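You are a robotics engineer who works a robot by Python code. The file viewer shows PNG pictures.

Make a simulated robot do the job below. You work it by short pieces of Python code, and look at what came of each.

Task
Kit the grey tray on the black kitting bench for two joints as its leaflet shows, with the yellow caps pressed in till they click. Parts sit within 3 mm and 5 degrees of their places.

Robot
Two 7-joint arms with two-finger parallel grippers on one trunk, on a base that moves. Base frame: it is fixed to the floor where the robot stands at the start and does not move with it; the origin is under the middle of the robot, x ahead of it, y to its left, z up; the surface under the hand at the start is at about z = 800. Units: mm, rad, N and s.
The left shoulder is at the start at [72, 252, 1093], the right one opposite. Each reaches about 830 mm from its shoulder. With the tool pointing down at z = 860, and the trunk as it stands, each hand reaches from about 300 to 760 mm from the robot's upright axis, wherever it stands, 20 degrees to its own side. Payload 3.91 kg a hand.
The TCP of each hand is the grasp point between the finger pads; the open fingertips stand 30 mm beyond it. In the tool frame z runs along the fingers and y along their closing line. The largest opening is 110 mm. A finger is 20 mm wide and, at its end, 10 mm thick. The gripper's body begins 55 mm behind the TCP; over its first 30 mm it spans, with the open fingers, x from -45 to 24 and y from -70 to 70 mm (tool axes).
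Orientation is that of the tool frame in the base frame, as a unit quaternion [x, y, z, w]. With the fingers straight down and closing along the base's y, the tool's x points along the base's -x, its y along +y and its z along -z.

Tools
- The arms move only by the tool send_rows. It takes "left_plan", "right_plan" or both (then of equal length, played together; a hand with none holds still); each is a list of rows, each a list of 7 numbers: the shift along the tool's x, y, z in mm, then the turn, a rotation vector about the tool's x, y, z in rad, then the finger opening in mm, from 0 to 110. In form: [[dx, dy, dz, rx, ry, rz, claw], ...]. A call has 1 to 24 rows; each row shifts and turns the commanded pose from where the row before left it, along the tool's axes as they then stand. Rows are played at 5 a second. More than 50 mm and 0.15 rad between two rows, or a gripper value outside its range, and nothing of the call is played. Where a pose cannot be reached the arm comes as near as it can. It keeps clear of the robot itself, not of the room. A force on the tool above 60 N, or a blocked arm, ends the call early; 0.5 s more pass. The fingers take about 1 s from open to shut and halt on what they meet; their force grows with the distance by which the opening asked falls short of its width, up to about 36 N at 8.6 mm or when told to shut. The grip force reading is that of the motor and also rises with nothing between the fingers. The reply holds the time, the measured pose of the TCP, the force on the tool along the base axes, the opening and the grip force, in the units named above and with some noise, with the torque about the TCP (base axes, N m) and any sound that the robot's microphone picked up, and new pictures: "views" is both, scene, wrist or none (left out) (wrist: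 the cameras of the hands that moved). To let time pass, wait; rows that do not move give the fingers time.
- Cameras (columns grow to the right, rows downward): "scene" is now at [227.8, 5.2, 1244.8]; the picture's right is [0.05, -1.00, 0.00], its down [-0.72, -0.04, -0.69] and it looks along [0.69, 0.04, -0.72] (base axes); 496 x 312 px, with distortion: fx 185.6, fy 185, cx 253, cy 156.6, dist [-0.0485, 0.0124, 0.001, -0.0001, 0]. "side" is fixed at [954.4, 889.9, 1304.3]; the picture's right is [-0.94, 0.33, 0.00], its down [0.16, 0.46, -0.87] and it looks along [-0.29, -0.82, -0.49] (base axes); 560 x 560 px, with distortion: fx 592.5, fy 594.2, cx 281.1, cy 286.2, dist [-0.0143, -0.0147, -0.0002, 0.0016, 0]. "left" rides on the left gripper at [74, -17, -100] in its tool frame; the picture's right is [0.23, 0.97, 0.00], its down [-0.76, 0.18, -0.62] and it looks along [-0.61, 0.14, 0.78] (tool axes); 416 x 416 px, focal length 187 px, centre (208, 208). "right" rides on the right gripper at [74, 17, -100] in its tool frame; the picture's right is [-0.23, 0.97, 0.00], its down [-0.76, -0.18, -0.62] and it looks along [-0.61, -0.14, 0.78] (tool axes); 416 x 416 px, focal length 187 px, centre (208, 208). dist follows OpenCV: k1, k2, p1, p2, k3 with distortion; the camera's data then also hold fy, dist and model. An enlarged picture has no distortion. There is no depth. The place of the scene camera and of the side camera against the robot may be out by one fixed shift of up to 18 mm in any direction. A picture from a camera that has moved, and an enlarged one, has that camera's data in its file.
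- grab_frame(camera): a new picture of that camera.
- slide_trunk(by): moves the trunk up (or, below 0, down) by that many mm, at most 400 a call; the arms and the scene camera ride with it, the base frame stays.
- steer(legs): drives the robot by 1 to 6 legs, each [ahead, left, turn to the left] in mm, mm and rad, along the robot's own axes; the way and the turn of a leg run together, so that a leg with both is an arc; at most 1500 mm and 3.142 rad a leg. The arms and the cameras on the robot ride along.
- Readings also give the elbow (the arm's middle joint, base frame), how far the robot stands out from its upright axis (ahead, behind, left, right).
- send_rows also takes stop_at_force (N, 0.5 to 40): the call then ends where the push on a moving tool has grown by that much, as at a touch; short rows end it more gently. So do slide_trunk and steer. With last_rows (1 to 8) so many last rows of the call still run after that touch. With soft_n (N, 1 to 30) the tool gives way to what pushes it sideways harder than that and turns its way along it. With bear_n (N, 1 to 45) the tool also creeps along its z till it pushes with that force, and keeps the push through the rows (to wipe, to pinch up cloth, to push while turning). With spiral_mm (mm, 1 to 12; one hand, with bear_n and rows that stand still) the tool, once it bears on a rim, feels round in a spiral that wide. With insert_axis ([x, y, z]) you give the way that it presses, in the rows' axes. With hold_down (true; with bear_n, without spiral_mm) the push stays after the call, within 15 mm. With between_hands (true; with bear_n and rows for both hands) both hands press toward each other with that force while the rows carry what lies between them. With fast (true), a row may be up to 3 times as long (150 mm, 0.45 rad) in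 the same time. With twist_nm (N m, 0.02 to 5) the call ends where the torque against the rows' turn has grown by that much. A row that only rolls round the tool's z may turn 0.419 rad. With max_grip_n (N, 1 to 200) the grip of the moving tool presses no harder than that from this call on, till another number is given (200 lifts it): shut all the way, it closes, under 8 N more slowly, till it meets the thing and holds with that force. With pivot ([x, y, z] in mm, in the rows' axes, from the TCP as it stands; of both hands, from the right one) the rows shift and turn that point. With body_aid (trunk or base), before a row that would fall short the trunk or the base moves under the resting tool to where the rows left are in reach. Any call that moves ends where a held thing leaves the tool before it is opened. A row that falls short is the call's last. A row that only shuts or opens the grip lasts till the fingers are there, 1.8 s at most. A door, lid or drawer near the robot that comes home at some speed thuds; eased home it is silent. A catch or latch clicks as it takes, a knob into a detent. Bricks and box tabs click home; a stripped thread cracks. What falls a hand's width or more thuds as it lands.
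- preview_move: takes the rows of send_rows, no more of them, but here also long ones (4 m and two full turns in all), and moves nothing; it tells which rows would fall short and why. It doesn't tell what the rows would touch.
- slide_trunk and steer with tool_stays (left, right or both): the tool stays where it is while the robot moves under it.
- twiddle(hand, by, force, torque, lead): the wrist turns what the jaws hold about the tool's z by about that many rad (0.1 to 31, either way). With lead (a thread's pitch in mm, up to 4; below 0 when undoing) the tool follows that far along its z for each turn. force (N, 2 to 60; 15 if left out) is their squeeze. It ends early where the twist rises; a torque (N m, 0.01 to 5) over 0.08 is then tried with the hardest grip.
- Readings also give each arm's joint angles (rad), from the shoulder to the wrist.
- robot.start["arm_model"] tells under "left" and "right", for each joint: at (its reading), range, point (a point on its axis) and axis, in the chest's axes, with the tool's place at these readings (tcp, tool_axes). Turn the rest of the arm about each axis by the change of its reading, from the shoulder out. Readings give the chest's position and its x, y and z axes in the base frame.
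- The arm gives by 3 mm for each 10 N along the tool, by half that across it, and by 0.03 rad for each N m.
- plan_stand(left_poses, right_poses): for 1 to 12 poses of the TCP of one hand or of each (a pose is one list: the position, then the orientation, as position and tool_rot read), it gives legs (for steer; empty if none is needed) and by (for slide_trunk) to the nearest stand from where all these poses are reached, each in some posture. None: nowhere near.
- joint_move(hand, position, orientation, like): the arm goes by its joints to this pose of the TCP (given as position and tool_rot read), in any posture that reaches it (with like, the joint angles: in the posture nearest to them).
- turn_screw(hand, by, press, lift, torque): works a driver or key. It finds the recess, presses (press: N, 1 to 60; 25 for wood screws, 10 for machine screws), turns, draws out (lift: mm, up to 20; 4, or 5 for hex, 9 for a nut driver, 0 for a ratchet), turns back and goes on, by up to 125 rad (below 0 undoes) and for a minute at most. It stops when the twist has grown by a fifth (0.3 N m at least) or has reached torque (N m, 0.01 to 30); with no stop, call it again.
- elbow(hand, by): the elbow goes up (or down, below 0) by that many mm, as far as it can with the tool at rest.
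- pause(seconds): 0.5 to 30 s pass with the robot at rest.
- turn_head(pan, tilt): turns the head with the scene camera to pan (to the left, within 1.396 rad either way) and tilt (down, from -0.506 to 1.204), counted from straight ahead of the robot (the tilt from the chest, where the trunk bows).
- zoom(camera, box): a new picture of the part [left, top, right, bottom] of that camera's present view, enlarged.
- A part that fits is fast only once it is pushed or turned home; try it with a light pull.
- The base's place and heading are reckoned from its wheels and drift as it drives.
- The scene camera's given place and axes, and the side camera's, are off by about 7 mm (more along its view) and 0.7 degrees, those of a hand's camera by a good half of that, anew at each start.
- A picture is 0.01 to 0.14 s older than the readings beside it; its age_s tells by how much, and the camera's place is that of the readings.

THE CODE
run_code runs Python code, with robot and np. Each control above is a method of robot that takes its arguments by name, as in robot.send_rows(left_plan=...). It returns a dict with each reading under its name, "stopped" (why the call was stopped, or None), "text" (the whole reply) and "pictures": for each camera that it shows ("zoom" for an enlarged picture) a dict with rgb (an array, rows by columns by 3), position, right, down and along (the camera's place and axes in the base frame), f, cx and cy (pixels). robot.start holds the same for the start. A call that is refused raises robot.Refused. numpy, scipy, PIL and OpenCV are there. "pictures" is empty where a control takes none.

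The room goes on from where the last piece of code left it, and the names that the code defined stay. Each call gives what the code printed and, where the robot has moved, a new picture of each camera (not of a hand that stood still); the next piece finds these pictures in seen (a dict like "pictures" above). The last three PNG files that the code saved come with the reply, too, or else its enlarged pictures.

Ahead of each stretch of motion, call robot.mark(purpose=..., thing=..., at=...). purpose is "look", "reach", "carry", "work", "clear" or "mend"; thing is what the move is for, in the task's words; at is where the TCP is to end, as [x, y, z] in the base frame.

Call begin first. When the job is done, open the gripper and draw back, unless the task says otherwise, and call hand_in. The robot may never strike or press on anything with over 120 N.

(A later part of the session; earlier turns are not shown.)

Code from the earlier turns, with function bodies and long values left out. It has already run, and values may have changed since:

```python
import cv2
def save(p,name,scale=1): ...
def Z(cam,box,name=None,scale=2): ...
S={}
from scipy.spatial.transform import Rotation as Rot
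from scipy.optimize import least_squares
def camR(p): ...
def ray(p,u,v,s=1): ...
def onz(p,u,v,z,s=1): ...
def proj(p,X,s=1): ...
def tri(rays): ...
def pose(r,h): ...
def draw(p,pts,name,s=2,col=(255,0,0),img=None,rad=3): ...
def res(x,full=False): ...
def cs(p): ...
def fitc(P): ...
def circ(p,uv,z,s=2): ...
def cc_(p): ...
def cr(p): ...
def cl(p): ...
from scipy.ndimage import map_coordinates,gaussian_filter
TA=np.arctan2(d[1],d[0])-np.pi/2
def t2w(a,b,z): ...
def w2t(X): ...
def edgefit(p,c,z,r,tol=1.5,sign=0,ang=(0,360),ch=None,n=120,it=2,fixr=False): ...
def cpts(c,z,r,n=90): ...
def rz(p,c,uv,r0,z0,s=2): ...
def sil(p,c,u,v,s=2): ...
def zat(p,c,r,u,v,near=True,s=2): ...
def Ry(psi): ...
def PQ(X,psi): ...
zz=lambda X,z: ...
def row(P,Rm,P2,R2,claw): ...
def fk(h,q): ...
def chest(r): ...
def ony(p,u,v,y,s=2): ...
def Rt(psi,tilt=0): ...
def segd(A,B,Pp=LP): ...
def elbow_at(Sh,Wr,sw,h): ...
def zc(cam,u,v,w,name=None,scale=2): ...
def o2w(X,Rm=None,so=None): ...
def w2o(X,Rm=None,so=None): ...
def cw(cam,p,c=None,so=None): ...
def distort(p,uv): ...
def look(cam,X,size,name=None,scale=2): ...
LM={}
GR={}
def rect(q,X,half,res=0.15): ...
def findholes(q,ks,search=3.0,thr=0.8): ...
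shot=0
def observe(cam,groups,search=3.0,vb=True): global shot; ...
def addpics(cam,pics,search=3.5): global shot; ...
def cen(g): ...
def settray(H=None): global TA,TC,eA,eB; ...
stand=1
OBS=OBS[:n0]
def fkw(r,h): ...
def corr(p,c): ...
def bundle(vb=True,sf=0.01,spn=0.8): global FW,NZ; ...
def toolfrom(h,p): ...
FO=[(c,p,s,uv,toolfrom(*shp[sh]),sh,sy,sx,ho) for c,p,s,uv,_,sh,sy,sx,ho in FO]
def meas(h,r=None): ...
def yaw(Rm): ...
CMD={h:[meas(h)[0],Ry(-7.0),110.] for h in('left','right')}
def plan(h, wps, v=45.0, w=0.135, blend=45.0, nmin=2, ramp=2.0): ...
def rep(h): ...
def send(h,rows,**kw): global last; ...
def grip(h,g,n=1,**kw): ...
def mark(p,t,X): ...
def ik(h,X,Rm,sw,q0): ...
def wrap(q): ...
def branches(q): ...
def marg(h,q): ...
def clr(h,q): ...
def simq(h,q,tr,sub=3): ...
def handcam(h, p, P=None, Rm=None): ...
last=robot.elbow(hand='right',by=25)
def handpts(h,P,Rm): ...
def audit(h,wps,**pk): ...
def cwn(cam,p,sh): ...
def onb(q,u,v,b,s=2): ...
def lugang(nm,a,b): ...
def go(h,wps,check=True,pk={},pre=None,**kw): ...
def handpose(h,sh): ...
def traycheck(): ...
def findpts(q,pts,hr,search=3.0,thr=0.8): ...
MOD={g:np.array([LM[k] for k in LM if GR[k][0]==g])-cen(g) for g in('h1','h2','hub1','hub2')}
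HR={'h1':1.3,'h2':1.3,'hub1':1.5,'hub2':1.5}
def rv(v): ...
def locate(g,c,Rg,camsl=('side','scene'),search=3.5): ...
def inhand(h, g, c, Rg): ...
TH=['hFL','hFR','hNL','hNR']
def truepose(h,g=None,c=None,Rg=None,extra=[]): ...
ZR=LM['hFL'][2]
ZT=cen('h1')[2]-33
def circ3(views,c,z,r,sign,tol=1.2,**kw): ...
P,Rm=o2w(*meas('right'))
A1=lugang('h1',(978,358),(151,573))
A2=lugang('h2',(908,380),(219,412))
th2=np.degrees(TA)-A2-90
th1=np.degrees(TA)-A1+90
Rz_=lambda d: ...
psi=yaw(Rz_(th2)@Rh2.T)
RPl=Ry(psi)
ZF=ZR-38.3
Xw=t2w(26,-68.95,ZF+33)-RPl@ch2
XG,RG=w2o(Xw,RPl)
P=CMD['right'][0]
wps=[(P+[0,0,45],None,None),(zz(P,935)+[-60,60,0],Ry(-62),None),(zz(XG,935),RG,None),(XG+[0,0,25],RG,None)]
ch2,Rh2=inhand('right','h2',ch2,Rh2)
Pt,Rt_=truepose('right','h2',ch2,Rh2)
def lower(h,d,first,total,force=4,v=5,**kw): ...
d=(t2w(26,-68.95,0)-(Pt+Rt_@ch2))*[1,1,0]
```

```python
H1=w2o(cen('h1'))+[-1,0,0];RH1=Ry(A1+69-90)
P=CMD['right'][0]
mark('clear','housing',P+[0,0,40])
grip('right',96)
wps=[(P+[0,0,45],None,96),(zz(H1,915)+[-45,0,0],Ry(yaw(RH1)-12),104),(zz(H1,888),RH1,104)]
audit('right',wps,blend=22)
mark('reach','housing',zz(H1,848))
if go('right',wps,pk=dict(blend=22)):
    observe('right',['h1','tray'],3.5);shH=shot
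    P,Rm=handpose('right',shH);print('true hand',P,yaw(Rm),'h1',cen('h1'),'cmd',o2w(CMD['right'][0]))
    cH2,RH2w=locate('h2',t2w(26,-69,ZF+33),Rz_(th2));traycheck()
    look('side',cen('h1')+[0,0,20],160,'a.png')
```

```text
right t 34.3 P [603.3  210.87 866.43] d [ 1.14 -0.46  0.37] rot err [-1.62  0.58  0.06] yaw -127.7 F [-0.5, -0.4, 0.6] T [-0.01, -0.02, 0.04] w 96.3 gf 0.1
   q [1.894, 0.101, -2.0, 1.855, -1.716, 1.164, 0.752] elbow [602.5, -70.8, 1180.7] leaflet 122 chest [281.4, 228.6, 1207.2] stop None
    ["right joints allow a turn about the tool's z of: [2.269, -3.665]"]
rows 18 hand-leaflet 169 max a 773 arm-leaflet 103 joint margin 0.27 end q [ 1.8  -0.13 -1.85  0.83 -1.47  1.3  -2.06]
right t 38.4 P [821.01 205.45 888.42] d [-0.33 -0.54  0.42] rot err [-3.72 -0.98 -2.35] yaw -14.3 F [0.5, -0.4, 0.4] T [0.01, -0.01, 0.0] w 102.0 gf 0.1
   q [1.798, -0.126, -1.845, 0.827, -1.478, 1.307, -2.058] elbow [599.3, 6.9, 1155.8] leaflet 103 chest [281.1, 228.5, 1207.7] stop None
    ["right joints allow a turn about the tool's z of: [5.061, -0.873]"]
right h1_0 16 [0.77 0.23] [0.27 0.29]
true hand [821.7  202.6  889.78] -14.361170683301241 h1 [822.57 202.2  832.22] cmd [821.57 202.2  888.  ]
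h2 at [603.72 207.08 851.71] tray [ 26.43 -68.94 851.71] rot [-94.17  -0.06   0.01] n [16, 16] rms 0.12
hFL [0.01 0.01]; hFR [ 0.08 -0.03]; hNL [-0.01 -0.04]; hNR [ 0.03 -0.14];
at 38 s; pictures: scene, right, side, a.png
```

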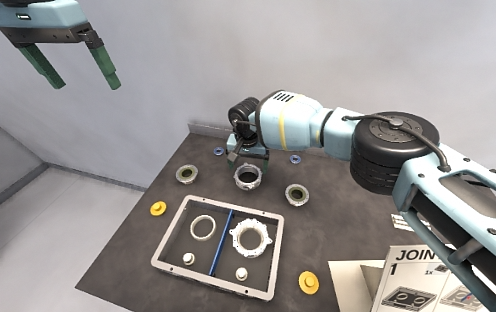

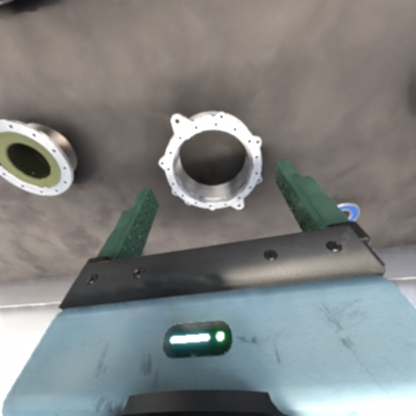

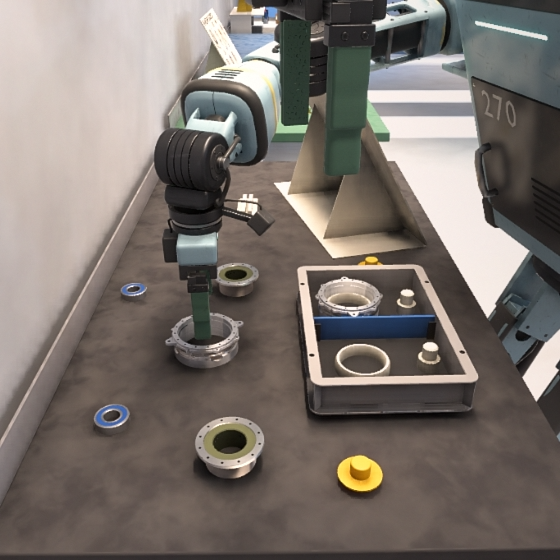

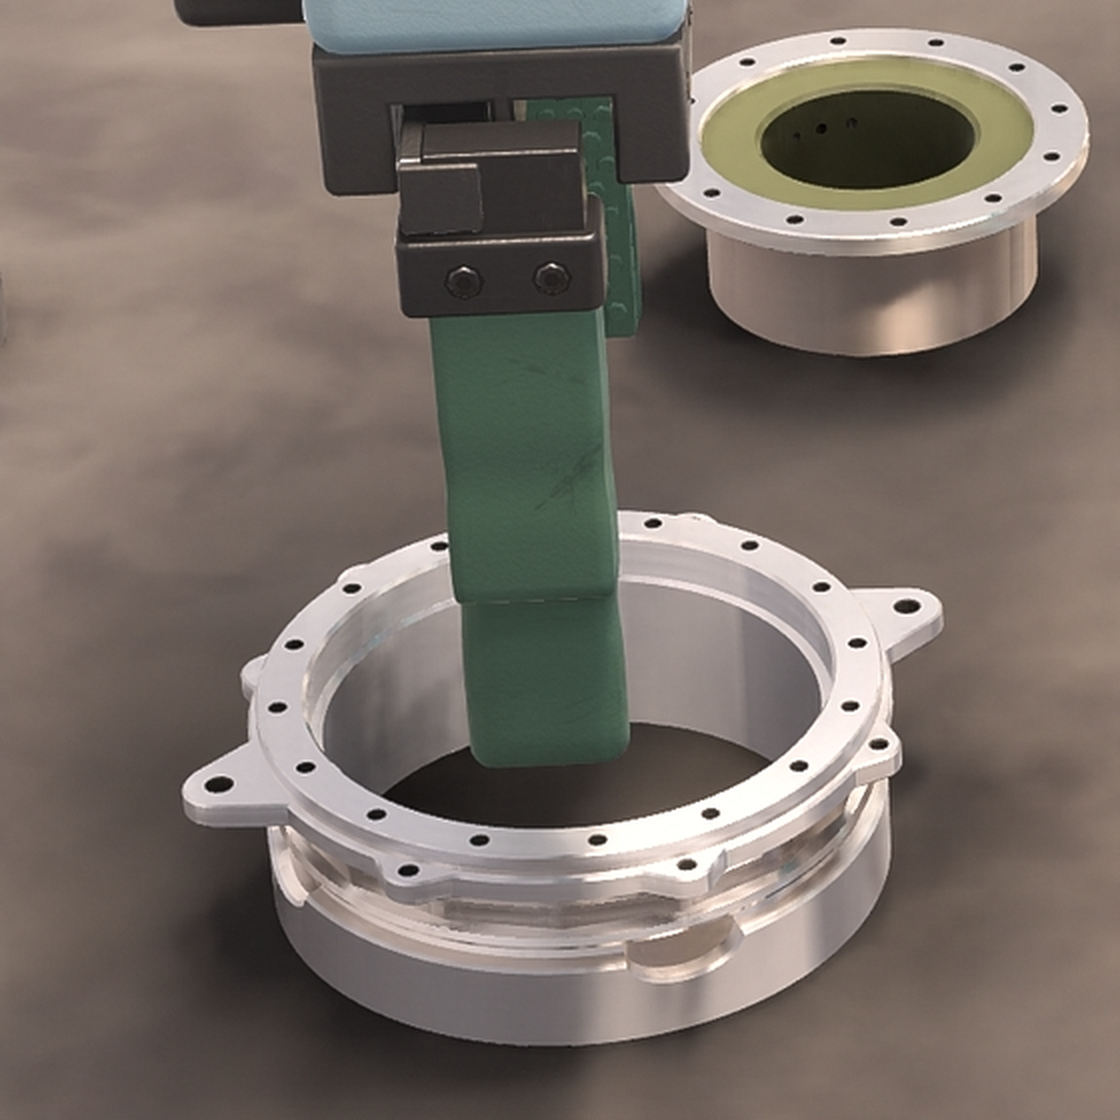

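```python
X=CMD['right'][0]+(cen('h1')+[0,0,16]-P)
mark('reach','housing',X)
if go('right',[(X,None,None)],pk=dict(v=20)):
    grip('right',70,2)
    P,Rm=o2w(*meas('right'));ch1,Rh1=inhand('right','h1',np.array([0,0,16.]),Rm.T)
    if 87<last['right_grip_width']<92 and np.linalg.norm(ch1-[0,0,16])<2.5:
        psi=yaw(Rz_(th1)@Rh1.T);RPl=Ry(psi);print(psi)
        Xw=t2w(25.3,69.05,ZF+33)-RPl@ch1;XG,RG=w2o(Xw,RPl);P=CMD['right'][0]
        wps=[(P+[0,0,45],None,None),(zz(P,930)+[-30,20,0],Ry(0),None),(zz(XG,930),RG,None),(XG+[0,0,24],RG,None)]
        audit('right',wps,blend=22)
        mark('carry','housing',XG)
        if go('right',wps,pk=dict(blend=22)):
            ch1,Rh1=inhand('right','h1',ch1,Rh1);Pt,Rt_=truepose('right','h1',ch1,Rh1,extra=[('h2',cH2,RH2w)])
            look('side',t2w(26,69,860),160,'a.png')
```

```text
right t 39.7 P [821.43 205.32 846.81] d [-0.77 -0.27  0.38] rot err [-3.65 -0.68 -3.83] yaw -14.4 F [0.1, -0.4, 0.6] T [0.01, -0.01, -0.01] w 102.0 gf 0.1
   q [1.714, -0.171, -1.866, 0.714, -1.503, 1.257, -2.11] elbow [592.0, 17.8, 1127.8] leaflet 82 chest [281.1, 228.6, 1207.7] stop None
    ["right joints allow a turn about the tool's z of: [5.061, -0.873]"]
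right t 40.5 P [822.96 204.91 846.67] d [ 0.77 -0.68  0.24] rot err [-4.58 -1.52 -4.62] yaw -14.5 F [1.0, 0.3, 0.4] T [-0.01, 0.02, -0.04] w 89.8 gf 36.1
   q [1.714, -0.173, -1.866, 0.705, -1.503, 1.258, -2.115] elbow [593.1, 23.6, 1129.7] leaflet 83 chest [281.2, 228.7, 1207.7] stop None
    ["right joints allow a turn about the tool's z of: [5.061, -0.873]"]
in hand [ 0.78 -0.37 15.58] axis [-0.21 -0.21] dyaw -0.23 n 16 rms 0.22
51.03914221459789
rows 13 hand-leaflet 263 max a 774 arm-leaflet 102 joint margin 0.14 end q [ 1.83 -0.26 -1.87  1.35 -1.58  1.28 -2.53]
right t 43.6 P [643.96 343.75 891.52] d [ 0.1   0.15 -0.01] rot err [ 0.52 -2.56 -2.17] yaw 51.0 F [0.1, -0.5, -1.8] T [-0.02, -0.02, -0.01] w 89.7 gf 36.5
   q [1.841, -0.264, -1.871, 1.349, -1.578, 1.279, -2.529] elbow [594.0, 51.1, 1168.0] leaflet 115 chest [281.3, 228.6, 1207.2] stop None
    ["right joints allow a turn about the tool's z of: [5.411, -0.349]"]
in hand [ 0.77 -0.4  15.58] axis [-0.26 -0.23] dyaw 0.0 n 16 rms 0.3
hand (tray frame) [ 25.82  69.77 892.46] vs reading [ 0.41 -0.46  0.94] [ 0.56 -0.16  0.74] yaw 50.96 views [1, 1] 16 rms 0.2
part (tray frame) [ 25.94  68.93 876.88] rot [65.69  0.19  0.01]
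at 44 s; pictures: scene, right, side, a.png
```

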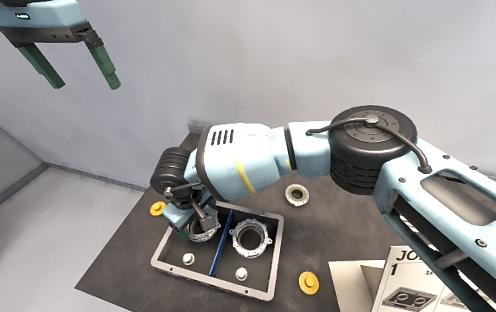

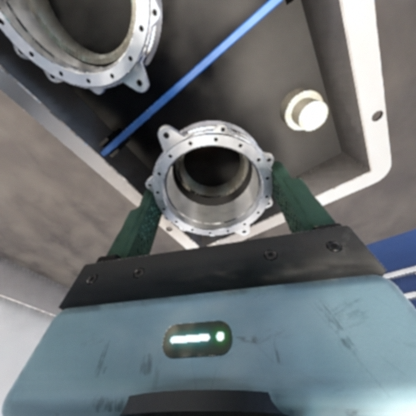

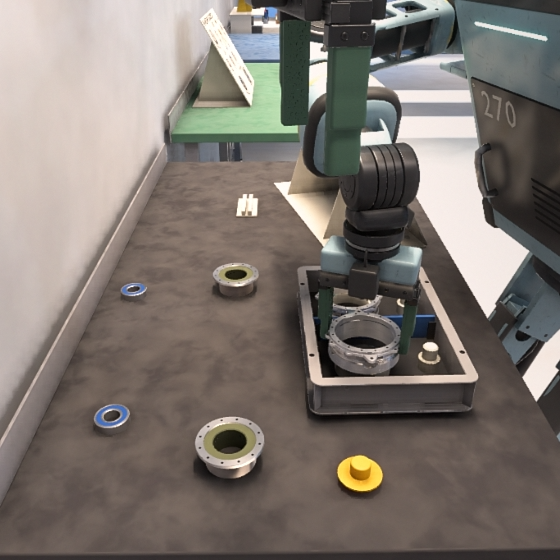

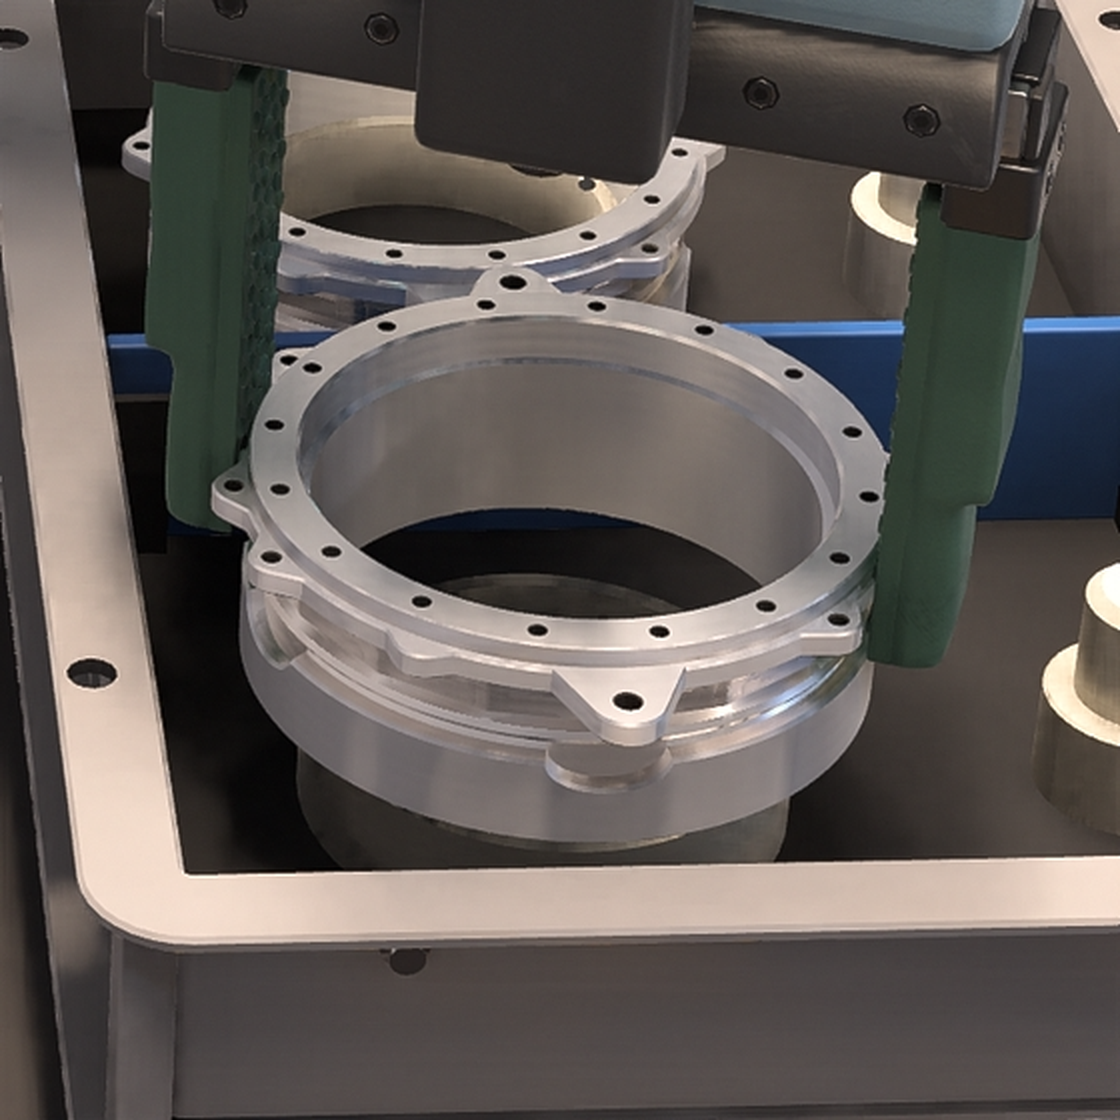

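```python
d=(t2w(25.9,69.0,0)-(Pt+Rt_@ch1))*[1,1,0]
mark('carry','housing',CMD['right'][0]+d-[0,0,25])
lower('right',d,8,27.5)
Pt,Rt_=truepose('right','h1',ch1,Rh1)
if abs((Pt+Rt_@ch1)[2]-(ZF+33))<0.9:
    P=CMD['right'][0]
    mark('clear','housing',P+[0,0,40]);grip('right',96)
    HB2=w2o(cen('hub2'))+[-1,0,0];RB=Ry(15)
    wps=[(P+[0,0,48],None,96),(zz(HB2,912)+[-15,50,0],RB,90),(zz(HB2,877),RB,90)]
    audit('right',wps,blend=22)
    mark('reach','hub',zz(HB2,854))
    if go('right',wps,pk=dict(blend=22)):
        observe('right',['hub2','tray'],3.5);shH=shot
        P,Rm=handpose('right',shH);print('true hand',P,yaw(Rm),'hub2',cen('hub2'),'cmd',o2w(CMD['right'][0]))
        cH1,RH1w=locate('h1',t2w(26,69,ZF+33),Rz_(th1));traycheck()
        S['hb2']=look('side',cen('hub2')+[0,0,10],120,'a.png')
```

```text
right t 45.6 P [644.69 343.06 866.12] d [ 0.85 -0.61  0.  ] rot err [-1.23 -4.79 -2.76] yaw 50.9 F [0.2, 0.6, 0.6] T [-0.07, -0.05, 0.0] w 89.7 gf 36.0
   q [1.796, -0.276, -1.908, 1.312, -1.607, 1.248, -2.539] elbow [591.9, 55.8, 1152.6] leaflet 105 chest [281.3, 228.6, 1207.1] stop stopped in row 6 (right hand): the force on the tool changed by as much as was asked; the commanded pose now lies on the row's line, as far along as the tool got
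    ["right joints allow a turn about the tool's z of: [5.585, -0.349]", "stopped in row 6 (right hand): the force on the tool changed by as much as was asked; the commanded pose now lies on the row's line, as far along as the tool got"]
   sank 25.416092549721725
hand (tray frame) [ 26.22  69.85 867.24] vs reading [0.09 0.18 1.13] [ 0.54 -0.22  1.01] yaw 50.94 views [1] 16 rms 0.25
part (tray frame) [ 26.38  69.   851.67] rot [65.67  0.05 -0.1 ]
right t 46.2 P [644.74 343.06 866.12] d [ 0.9  -0.61  0.  ] rot err [-1.23 -4.79 -2.76] yaw 50.9 F [-0.1, -0.5, -0.9] T [0.0, 0.0, 0.0] w 96.0 gf 0.1
   q [1.796, -0.276, -1.908, 1.312, -1.607, 1.248, -2.539] elbow [592.0, 50.9, 1153.4] leaflet 105 chest [281.4, 228.6, 1207.2] stop None
    ["right joints allow a turn about the tool's z of: [5.585, -0.349]"]
rows 11 hand-leaflet 139 max a 755 arm-leaflet 119 joint margin 0.13 end q [ 1.89  0.45 -1.94  1.6  -1.61  1.19 -2.36]
right t 48.8 P [733.27  49.53 876.25] d [-0.78 -1.92 -0.75] rot err [1.51 0.28 0.8 ] yaw 15.0 F [-0.2, 0.1, 0.0] T [0.02, 0.02, -0.04] w 89.7 gf 0.1
   q [1.876, 0.452, -1.934, 1.6, -1.613, 1.194, -2.365] elbow [560.4, -182.3, 1181.1] leaflet 119 chest [280.1, 228.0, 1208.1] stop None
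    ["right joints allow a turn about the tool's z of: [5.411, -0.524]"]
right hub2_0 11 [ 0.07 -0.8 ] [0.19 0.19]
true hand [733.52  47.8  878.58] 15.065972834626516 hub2 [735.19  47.72 828.25] cmd [734.19  47.72 877.  ]
h1 at [645.15 339.02 851.85] tray [ 26.43  69.35 851.85] rot [65.66 -0.03 -0.01] n [16, 16] rms 0.1
hFL [ 0.07 -0.05]; hFR [ 0.11 -0.1 ]; hNL [ 0.08 -0.05]; hNR [ 0.07 -0.11];
at 49 s; pictures: scene, right, side, a.png
```

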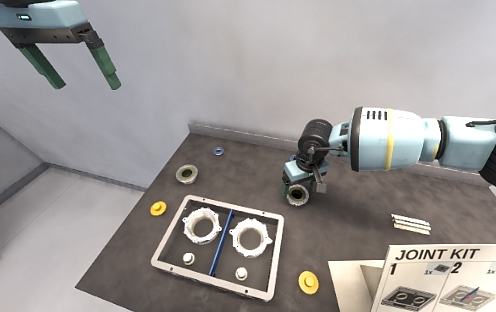

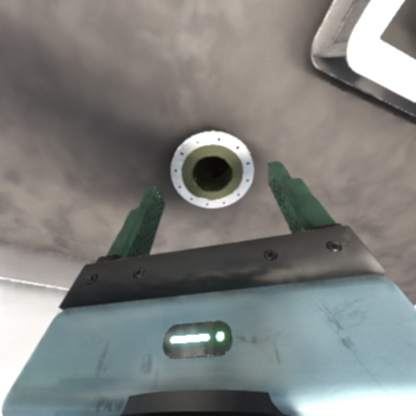

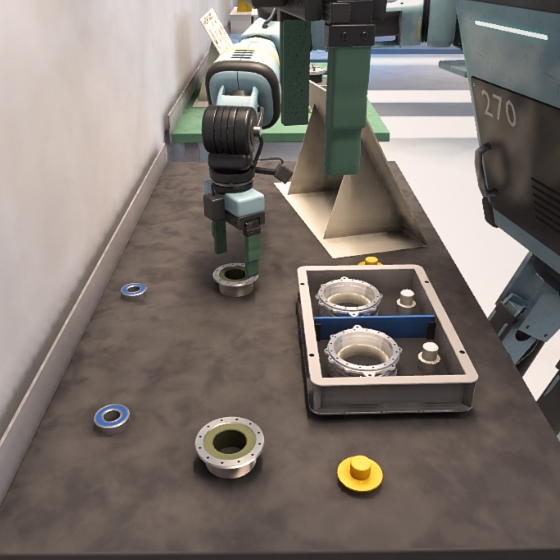

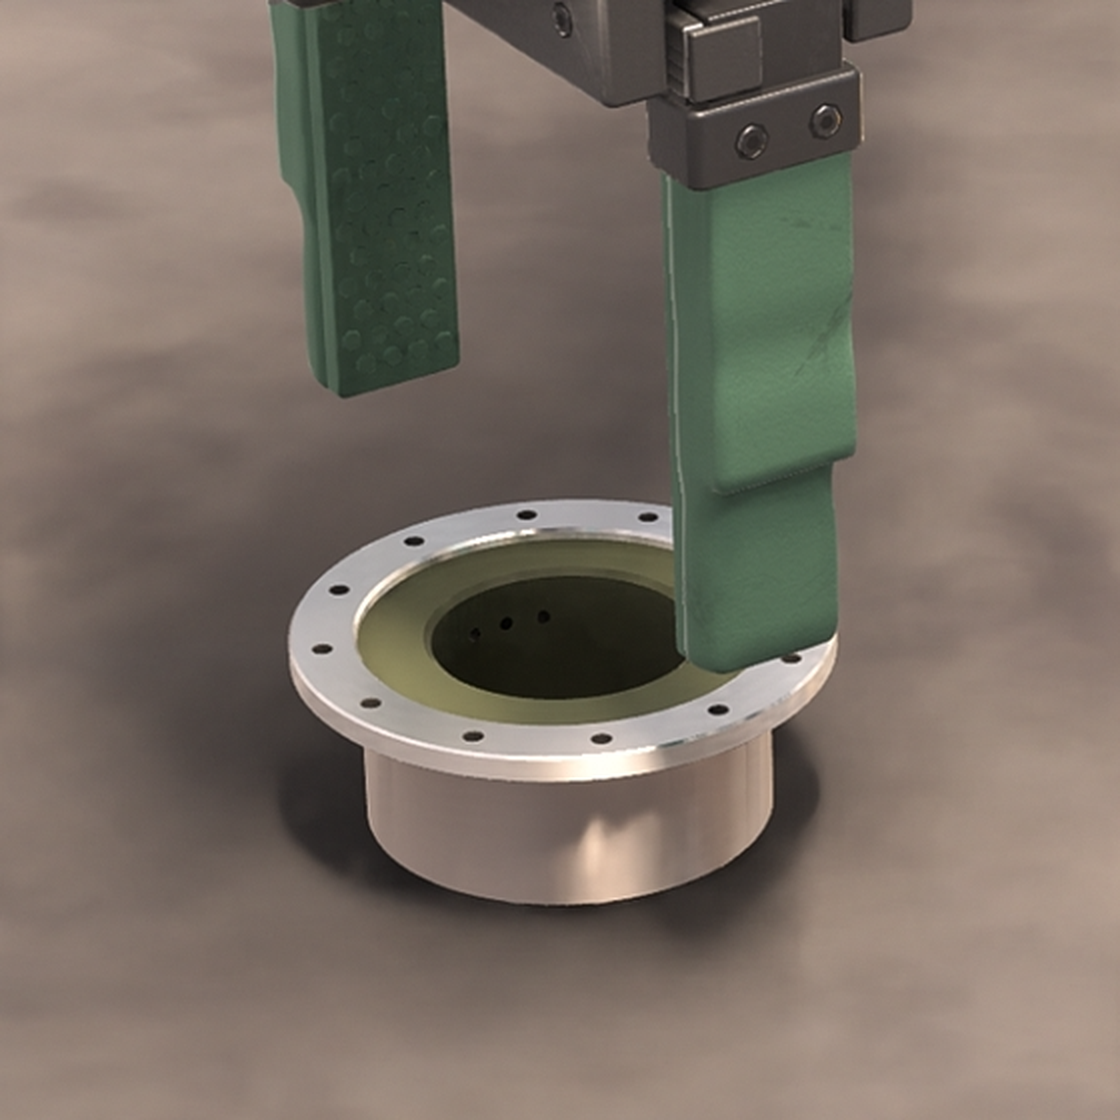

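```python
q=cw('side',S['hb2']);print(proj(q,[P+Rm@[-9.5,-45.3,30],P+Rm@[9.5,-45.3,30]],2),'seen (342,399) (460,364)')
p=look('side',cH1,100,'a.png');q=cw('side',p)
for r0,tol,ang in[(38.3,.5,(200,330)),(37.6,.5,(200,330)),(37.8,1,(20,130))]:print(edgefit(q,cH1,cH1[2],r0,tol,0,ang,it=1))
p=look('scene',cH2,100,'b.png',2.5);q=cw('scene',p)
print(edgefit(q,cH2,cH2[2],37.8,1,1))
q=handcam('right',look('right',cen('hub2'),100),P,Rm);print(edgefit(q,cen('hub2'),cen('hub2')[2]-.4,37.8,1,-1,(-100,120)))
print(sil(cw('side',S['hub1']),cen('hub1'),145,520),sil(cw('side',S['hub1']),cen('hub1'),968,490))
```

```text
[[348.57 389.23]
 [465.41 355.81]] seen (342,399) (460,364)
(array([645.11, 338.93]), 38.52, 0.02, 62)
(array([645.5 , 339.53]), 37.71, 0.03, 70)
(array([645.22, 339.13]), 38.33, 0.03, 118)
(array([603.87, 207.43]), 38.61, 0.04, 117)
(array([735.29,  47.67]), 37.92, 0.04, 120)
37.92 37.9
at 49 s; pictures: a.png, b.png
```

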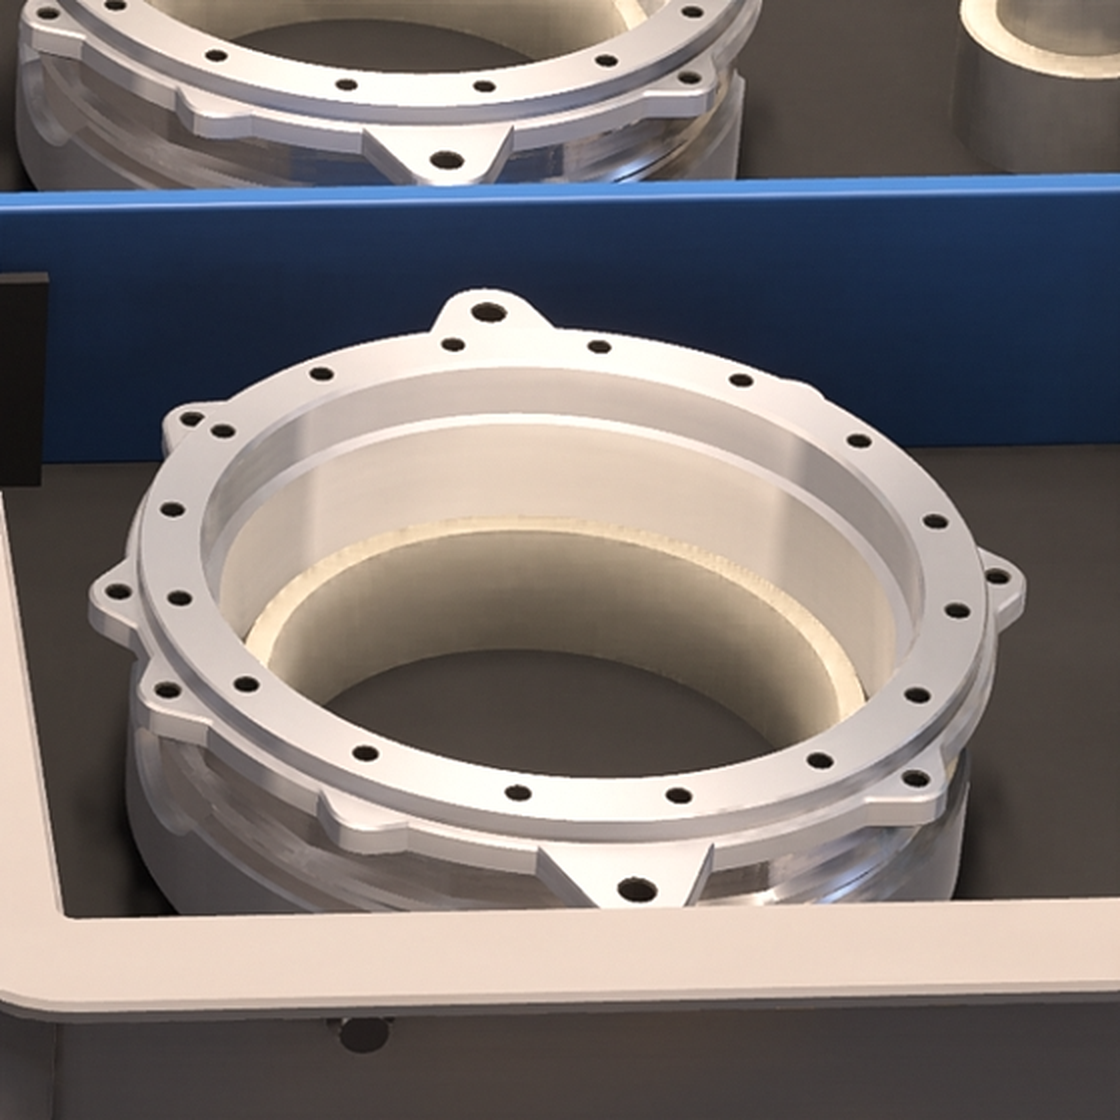

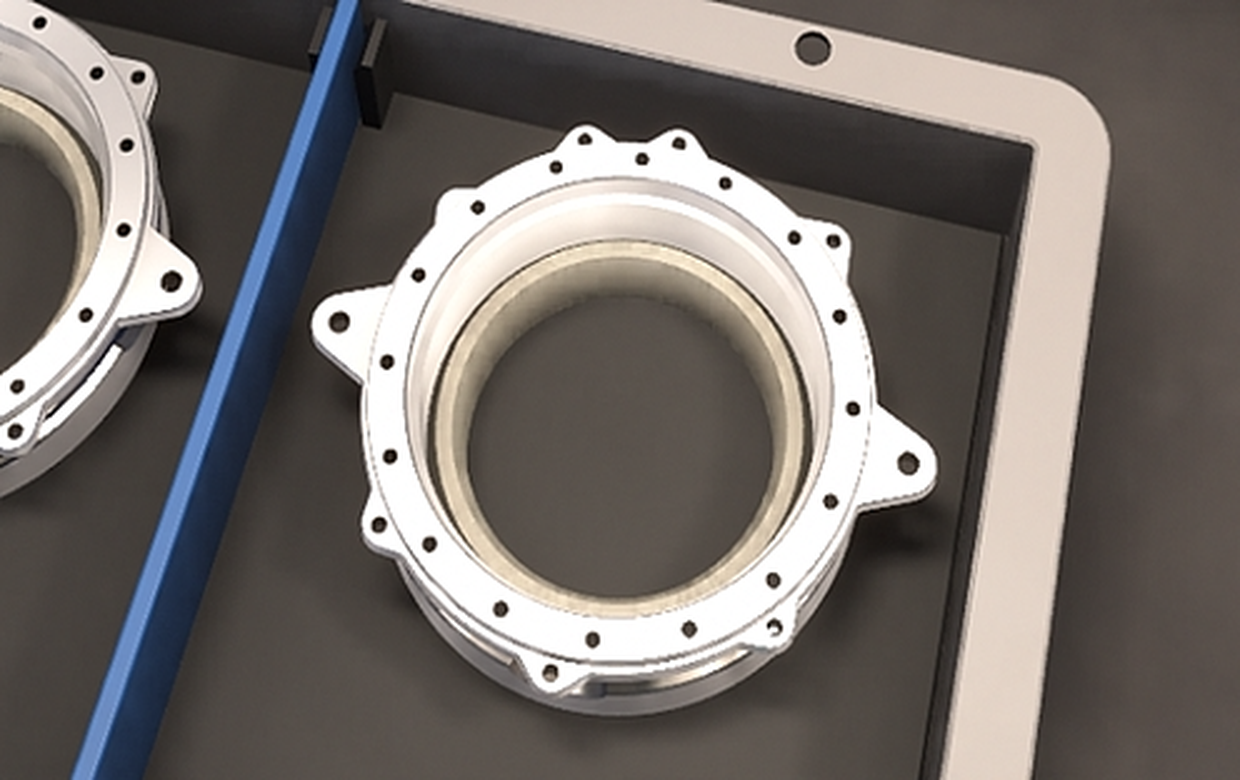

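```python
def addF(cam,p,s,h,sh,items,ho):
    shp={o[3]:(o[0],o[1]) for o in OBS}
    for uv,sy,sx in items:FO.append((cam,{k:v for k,v in p.items() if k!='rgb'},stand,np.array(uv)/s,toolfrom(*shp[sh]),sh,sy,sx,ho))
addF('side',S['hb2'],2,'right',shH,[((342,399),-1,-1),((460,364),-1,1)]*3,45.3)
bundle()
def refresh():
    global ZR,ZF,ZT
    ZR=LM['hFL'][2];ZF=ZR-38.4;ZT=cen('h1')[2]-33
refresh()
P,Rm=handpose('right',shH);print('true hand',P,yaw(Rm),'hub2',cen('hub2'),'cmd',o2w(CMD['right'][0]))
q=cw('side',S['hb2']);print(proj(q,[P+Rm@[-9.5,-45.3,30],P+Rm@[9.5,-45.3,30]],2),'seen (342,399) (460,364)')
cH1,RH1w=locate('h1',cH1,RH1w);cH2,RH2w=locate('h2',cH2,RH2w)
```

```text
cost 49.824390401933954
scene 2 60 0.09 [-0.67 -0.26  0.6 ] [-0.05 -0.47 -0.  ]
right 4 38 0.08 [ 0.17  0.5  -1.99] [-0.57  2.68 -0.06]
left 5 28 0.13 [-0.2  -0.07 -1.9 ] [1.05 2.55 0.73]
scene 6 50 0.21 [ 0.12 -0.04  0.03] [-0.18  0.65 -0.14]
left 7 5 0.43 [ 0.91 -1.59  0.48] [-0.84 -0.9  -0.39]
right 8 2 0.23 [-1.09  0.22 -1.62] [0.05 0.17 0.67]
scene 12 60 0.13 [-0.39 -0.5  -0.16] [ 0.25  0.01 -0.25]
right 13 55 0.1 [-0.5   0.96  1.51] [ 1.77 -0.35  0.14]
left 14 27 0.08 [ 1.24 -0.19  0.88] [-0.34 -1.54  0.53]
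right 15 15 0.07 [-0.07 -0.93 -0.16] [-0.79 -0.43 -0.68]
right 16 14 0.13 [ 0.99 -0.03  0.68] [-0.1  -0.63 -0.24]
scene 17 44 0.13 [ 0.17  0.01 -0.43] [ 0.02 -0.04 -0.2 ]
right 18 16 0.18 [-0.89 -0.1   0.72] [-0.8   0.15  0.93]
right 19 11 0.29 [-0.3   0.86  0.23] [0.66 0.23 1.02]
side [2.68 8.13 3.45] [-0.12  0.09  0.04] -0.05
scene [-3.78 12.73  8.2 ] [-0.75  0.28 -0.2 ] -0.17
left [ 0.64  1.86 -2.96] [-0.05 -0.16 -0.01] 0.04
right [-2.33 -1.48 -7.44] [ 0.58 -0.68 -0.14] -0.11
stand 1 [ 0.34 -3.96] -0.030498955894055903
finger [ 9.54 30.04]
h1 [822.65 201.71 832.3 ]
h2 [837.84 -89.65 832.31]
hub1 [845.21 417.71 828.33]
hub2 [735.07  47.33 828.34]
tray [599.27 280.54 857.35]
tray [599.27 280.54   0.  ] -17.495058398083444
true hand [733.91  47.66 877.89] 15.0615018594188 hub2 [735.07  47.33 828.34] cmd [734.31  47.43 877.  ]
[[345.61 395.55]
 [462.38 362.02]] seen (342,399) (460,364)
h1 at [645.39 338.71 851.97] tray [ 26.5   69.35 851.97] rot [65.59 -0.03  0.01] n [16, 16] rms 0.15
h2 at [603.95 207.08 851.98] tray [ 26.54 -68.65 851.98] rot [-94.27  -0.05   0.03] n [16, 16] rms 0.15
at 49 s; pictures: 433_zoom.png, 435_zoom.png, 437_zoom.png
```

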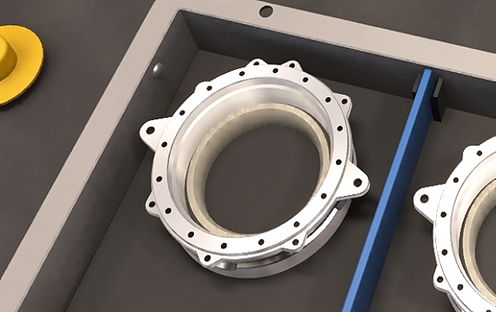

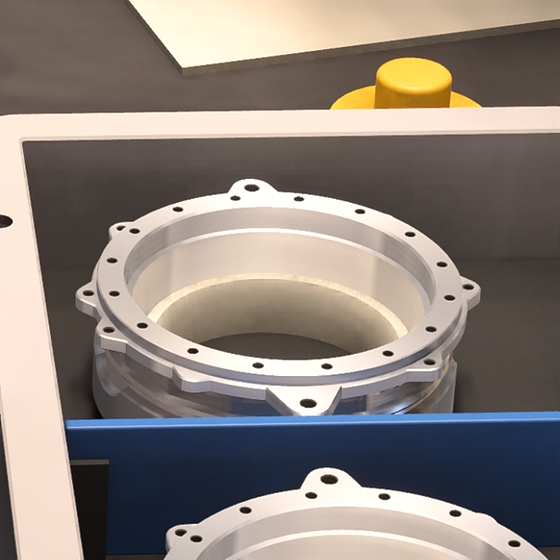

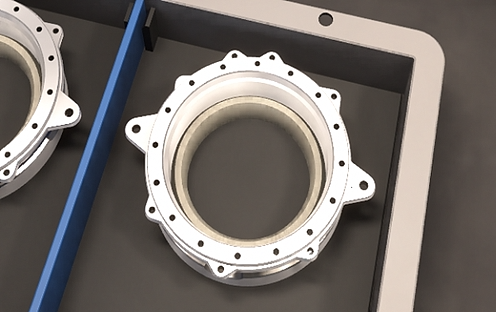

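```python
X=CMD['right'][0]+(cen('hub2')+[-0.3,0,26.5]-P)
mark('reach','hub',X)
if go('right',[(X,None,85)],pk=dict(v=15)):
    grip('right',55,2)
    P,Rm=o2w(*meas('right'));cb2,Rb2=inhand('right','hub2',np.array([0,0,26.]),Rm.T)
    look('side',cen('hub2')+[0,0,10],120,'a.png');zc('right',215,190,170,'b.png',2)
```

```text
right t 50.1 P [734.51  50.08 854.02] d [-0.41 -1.05  0.07] rot err [0.77 0.83 1.21] yaw 15.1 F [-0.8, 0.2, -0.4] T [-0.03, 0.01, -0.01] w 83.7 gf 0.0
   q [1.834, 0.433, -1.946, 1.559, -1.637, 1.164, -2.375] elbow [566.0, -173.6, 1165.2] leaflet 109 chest [280.2, 228.0, 1208.1] stop None
    ["right joints allow a turn about the tool's z of: [5.411, -0.524]"]
right t 50.9 P [734.39  50.51 854.11] d [-0.53 -0.63  0.16] rot err [-0.54  0.52  2.11] yaw 15.1 F [-0.3, 0.9, -0.1] T [-0.01, 0.0, 0.05] w 75.4 gf 36.0
   q [1.834, 0.431, -1.946, 1.559, -1.639, 1.166, -2.374] elbow [566.0, -173.6, 1165.2] leaflet 109 chest [280.1, 228.1, 1208.1] stop None
    ["right joints allow a turn about the tool's z of: [5.411, -0.524]"]
in hand [ 0.89 -0.53 26.16] axis [-0.03  0.08] dyaw 0.18 n 11 rms 0.25
at 51 s; pictures: scene, right, side, a.png, b.png
```

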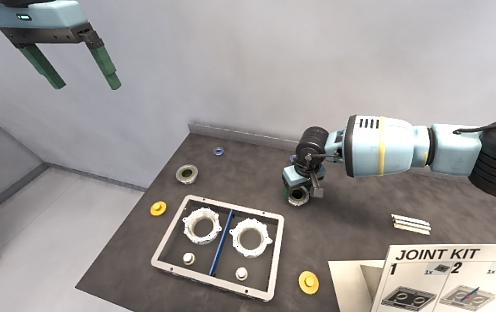

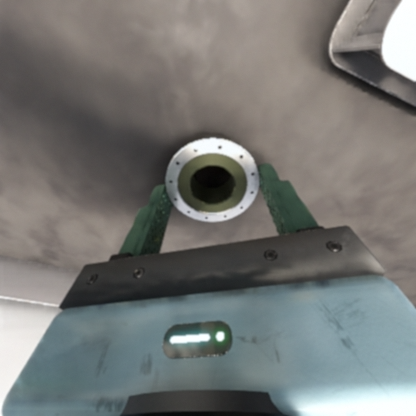

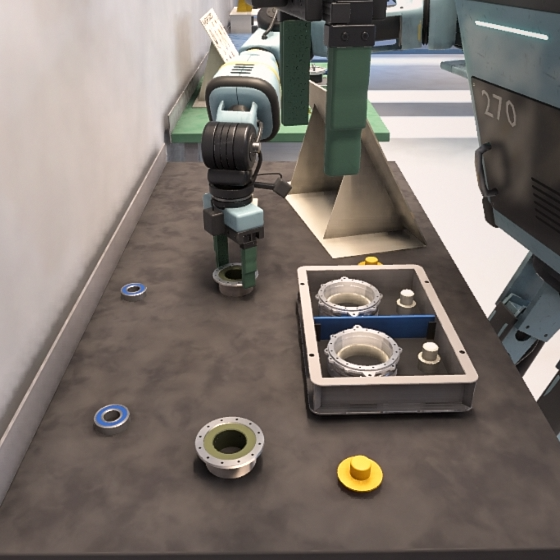

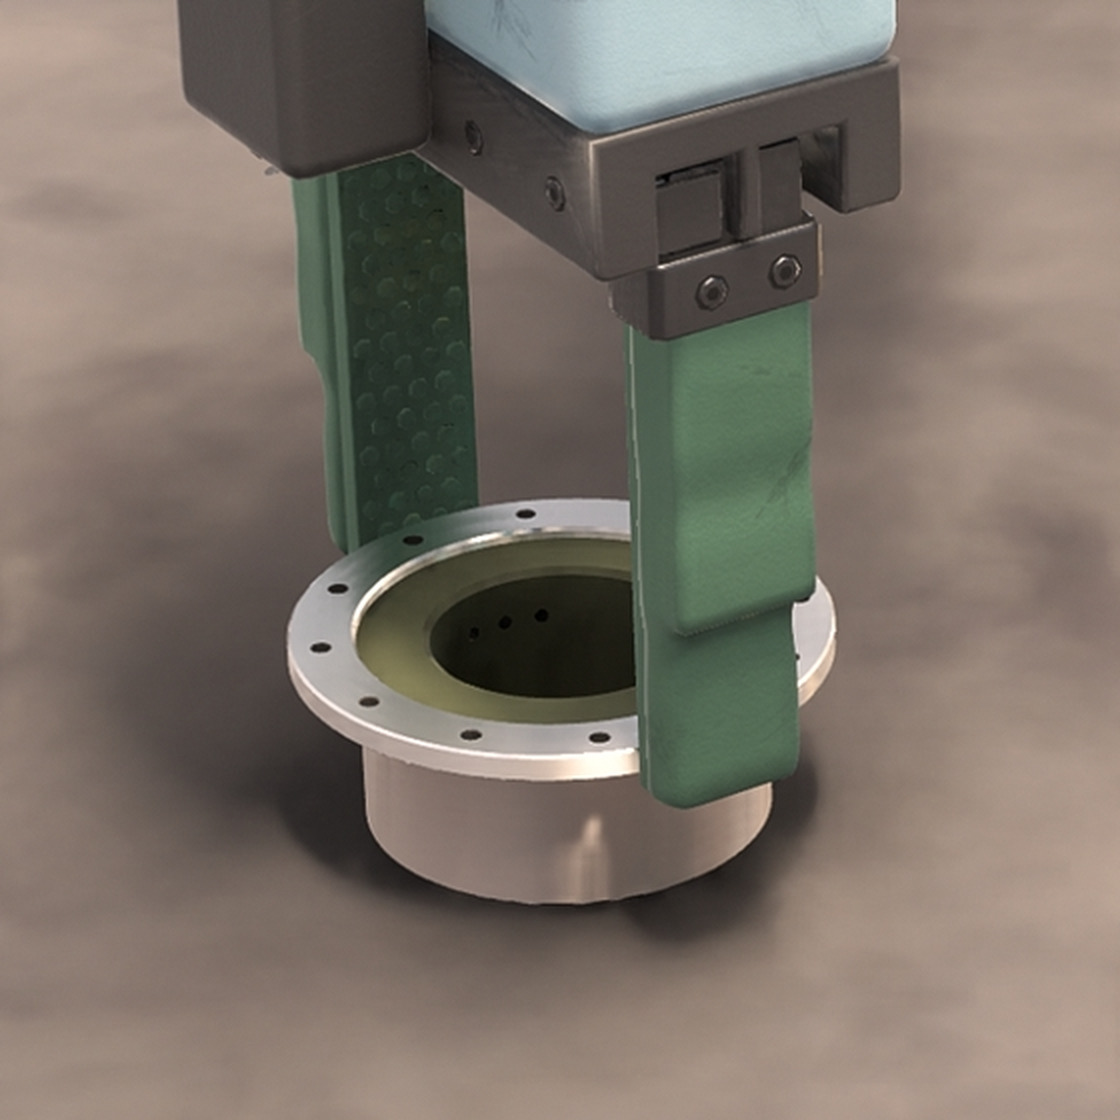

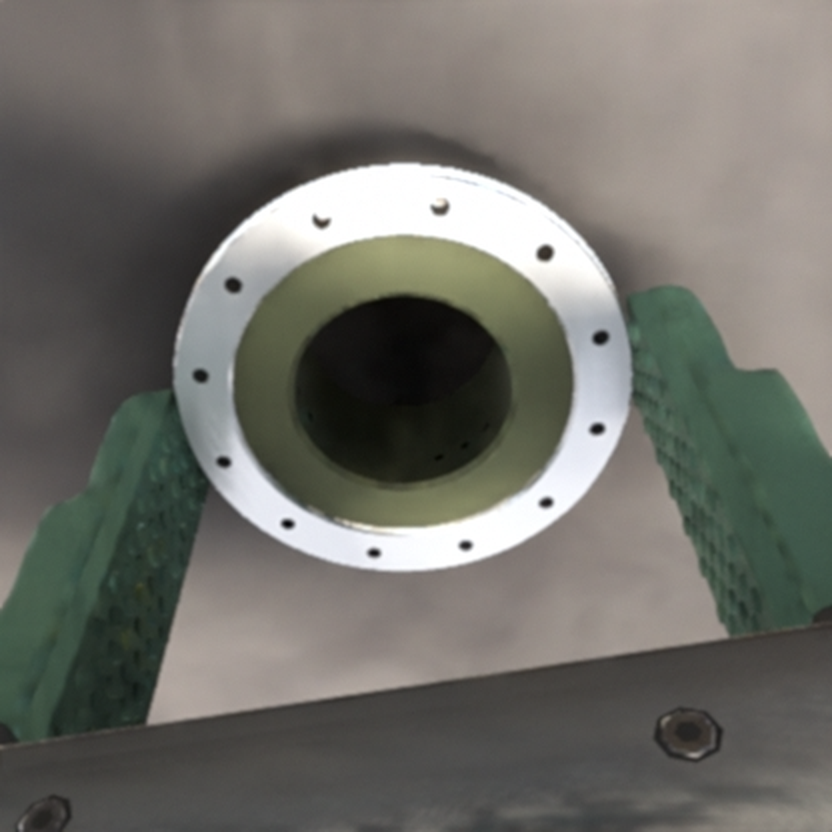

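```python
psi=yaw(Rz_(1.2)@Rb2.T);RPl=Ry(psi)
Xw=cH2+[-0.5,0,4]-RPl@cb2;XG,RG=w2o(Xw,RPl);P=CMD['right'][0]
wps=[(P+[0,0,50],None,None),(zz(P,934)+[-25,30,0],None,None),(zz(XG,934),RG,None),(zz(XG,908),RG,None)]
audit('right',wps,blend=20,v=35)
mark('carry','hub',XG)
if go('right',wps,pk=dict(blend=20,v=35)):
    cb2,Rb2=inhand('right','hub2',cb2,Rb2);Pt,Rt_=truepose('right','hub2',cb2,Rb2,extra=[('h1',cH1,RH1w),('h2',cH2,RH2w)])
    look('side',t2w(26,-69,860),160,'a.png')
```

```text
rows 11 hand-leaflet 116 max a 756 arm-leaflet 123 joint margin 0.54 end q [ 1.92  0.13 -1.9   1.89 -1.67  1.26 -1.78]
right t 53.6 P [602.94 211.65 908.08] d [-0.86 -0.15  0.08] rot err [ 1.93  1.88 -1.76] yaw 16.4 F [-0.1, 0.5, -1.5] T [0.0, 0.0, -0.03] w 75.3 gf 35.6
   q [1.929, 0.136, -1.904, 1.901, -1.662, 1.25, -1.775] elbow [597.2, -79.2, 1196.4] leaflet 132 chest [281.0, 228.6, 1207.2] stop None
    ["right joints allow a turn about the tool's z of: [5.061, -1.222]"]
in hand [ 0.92 -0.51 26.09] axis [-0.08  0.19] dyaw -0.0 n 11 rms 0.28
hand (tray frame) [ 27.68 -67.37 908.56] vs reading [2.13 0.27 0.48] [ 0.98  0.47 -0.44] yaw 16.34 views [8, 8] 8 rms 0.32
part (tray frame) [ 27.11 -68.25 882.48] rot [ 1.08  0.16 -0.04]
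at 54 s; pictures: scene, right, side, a.png
```

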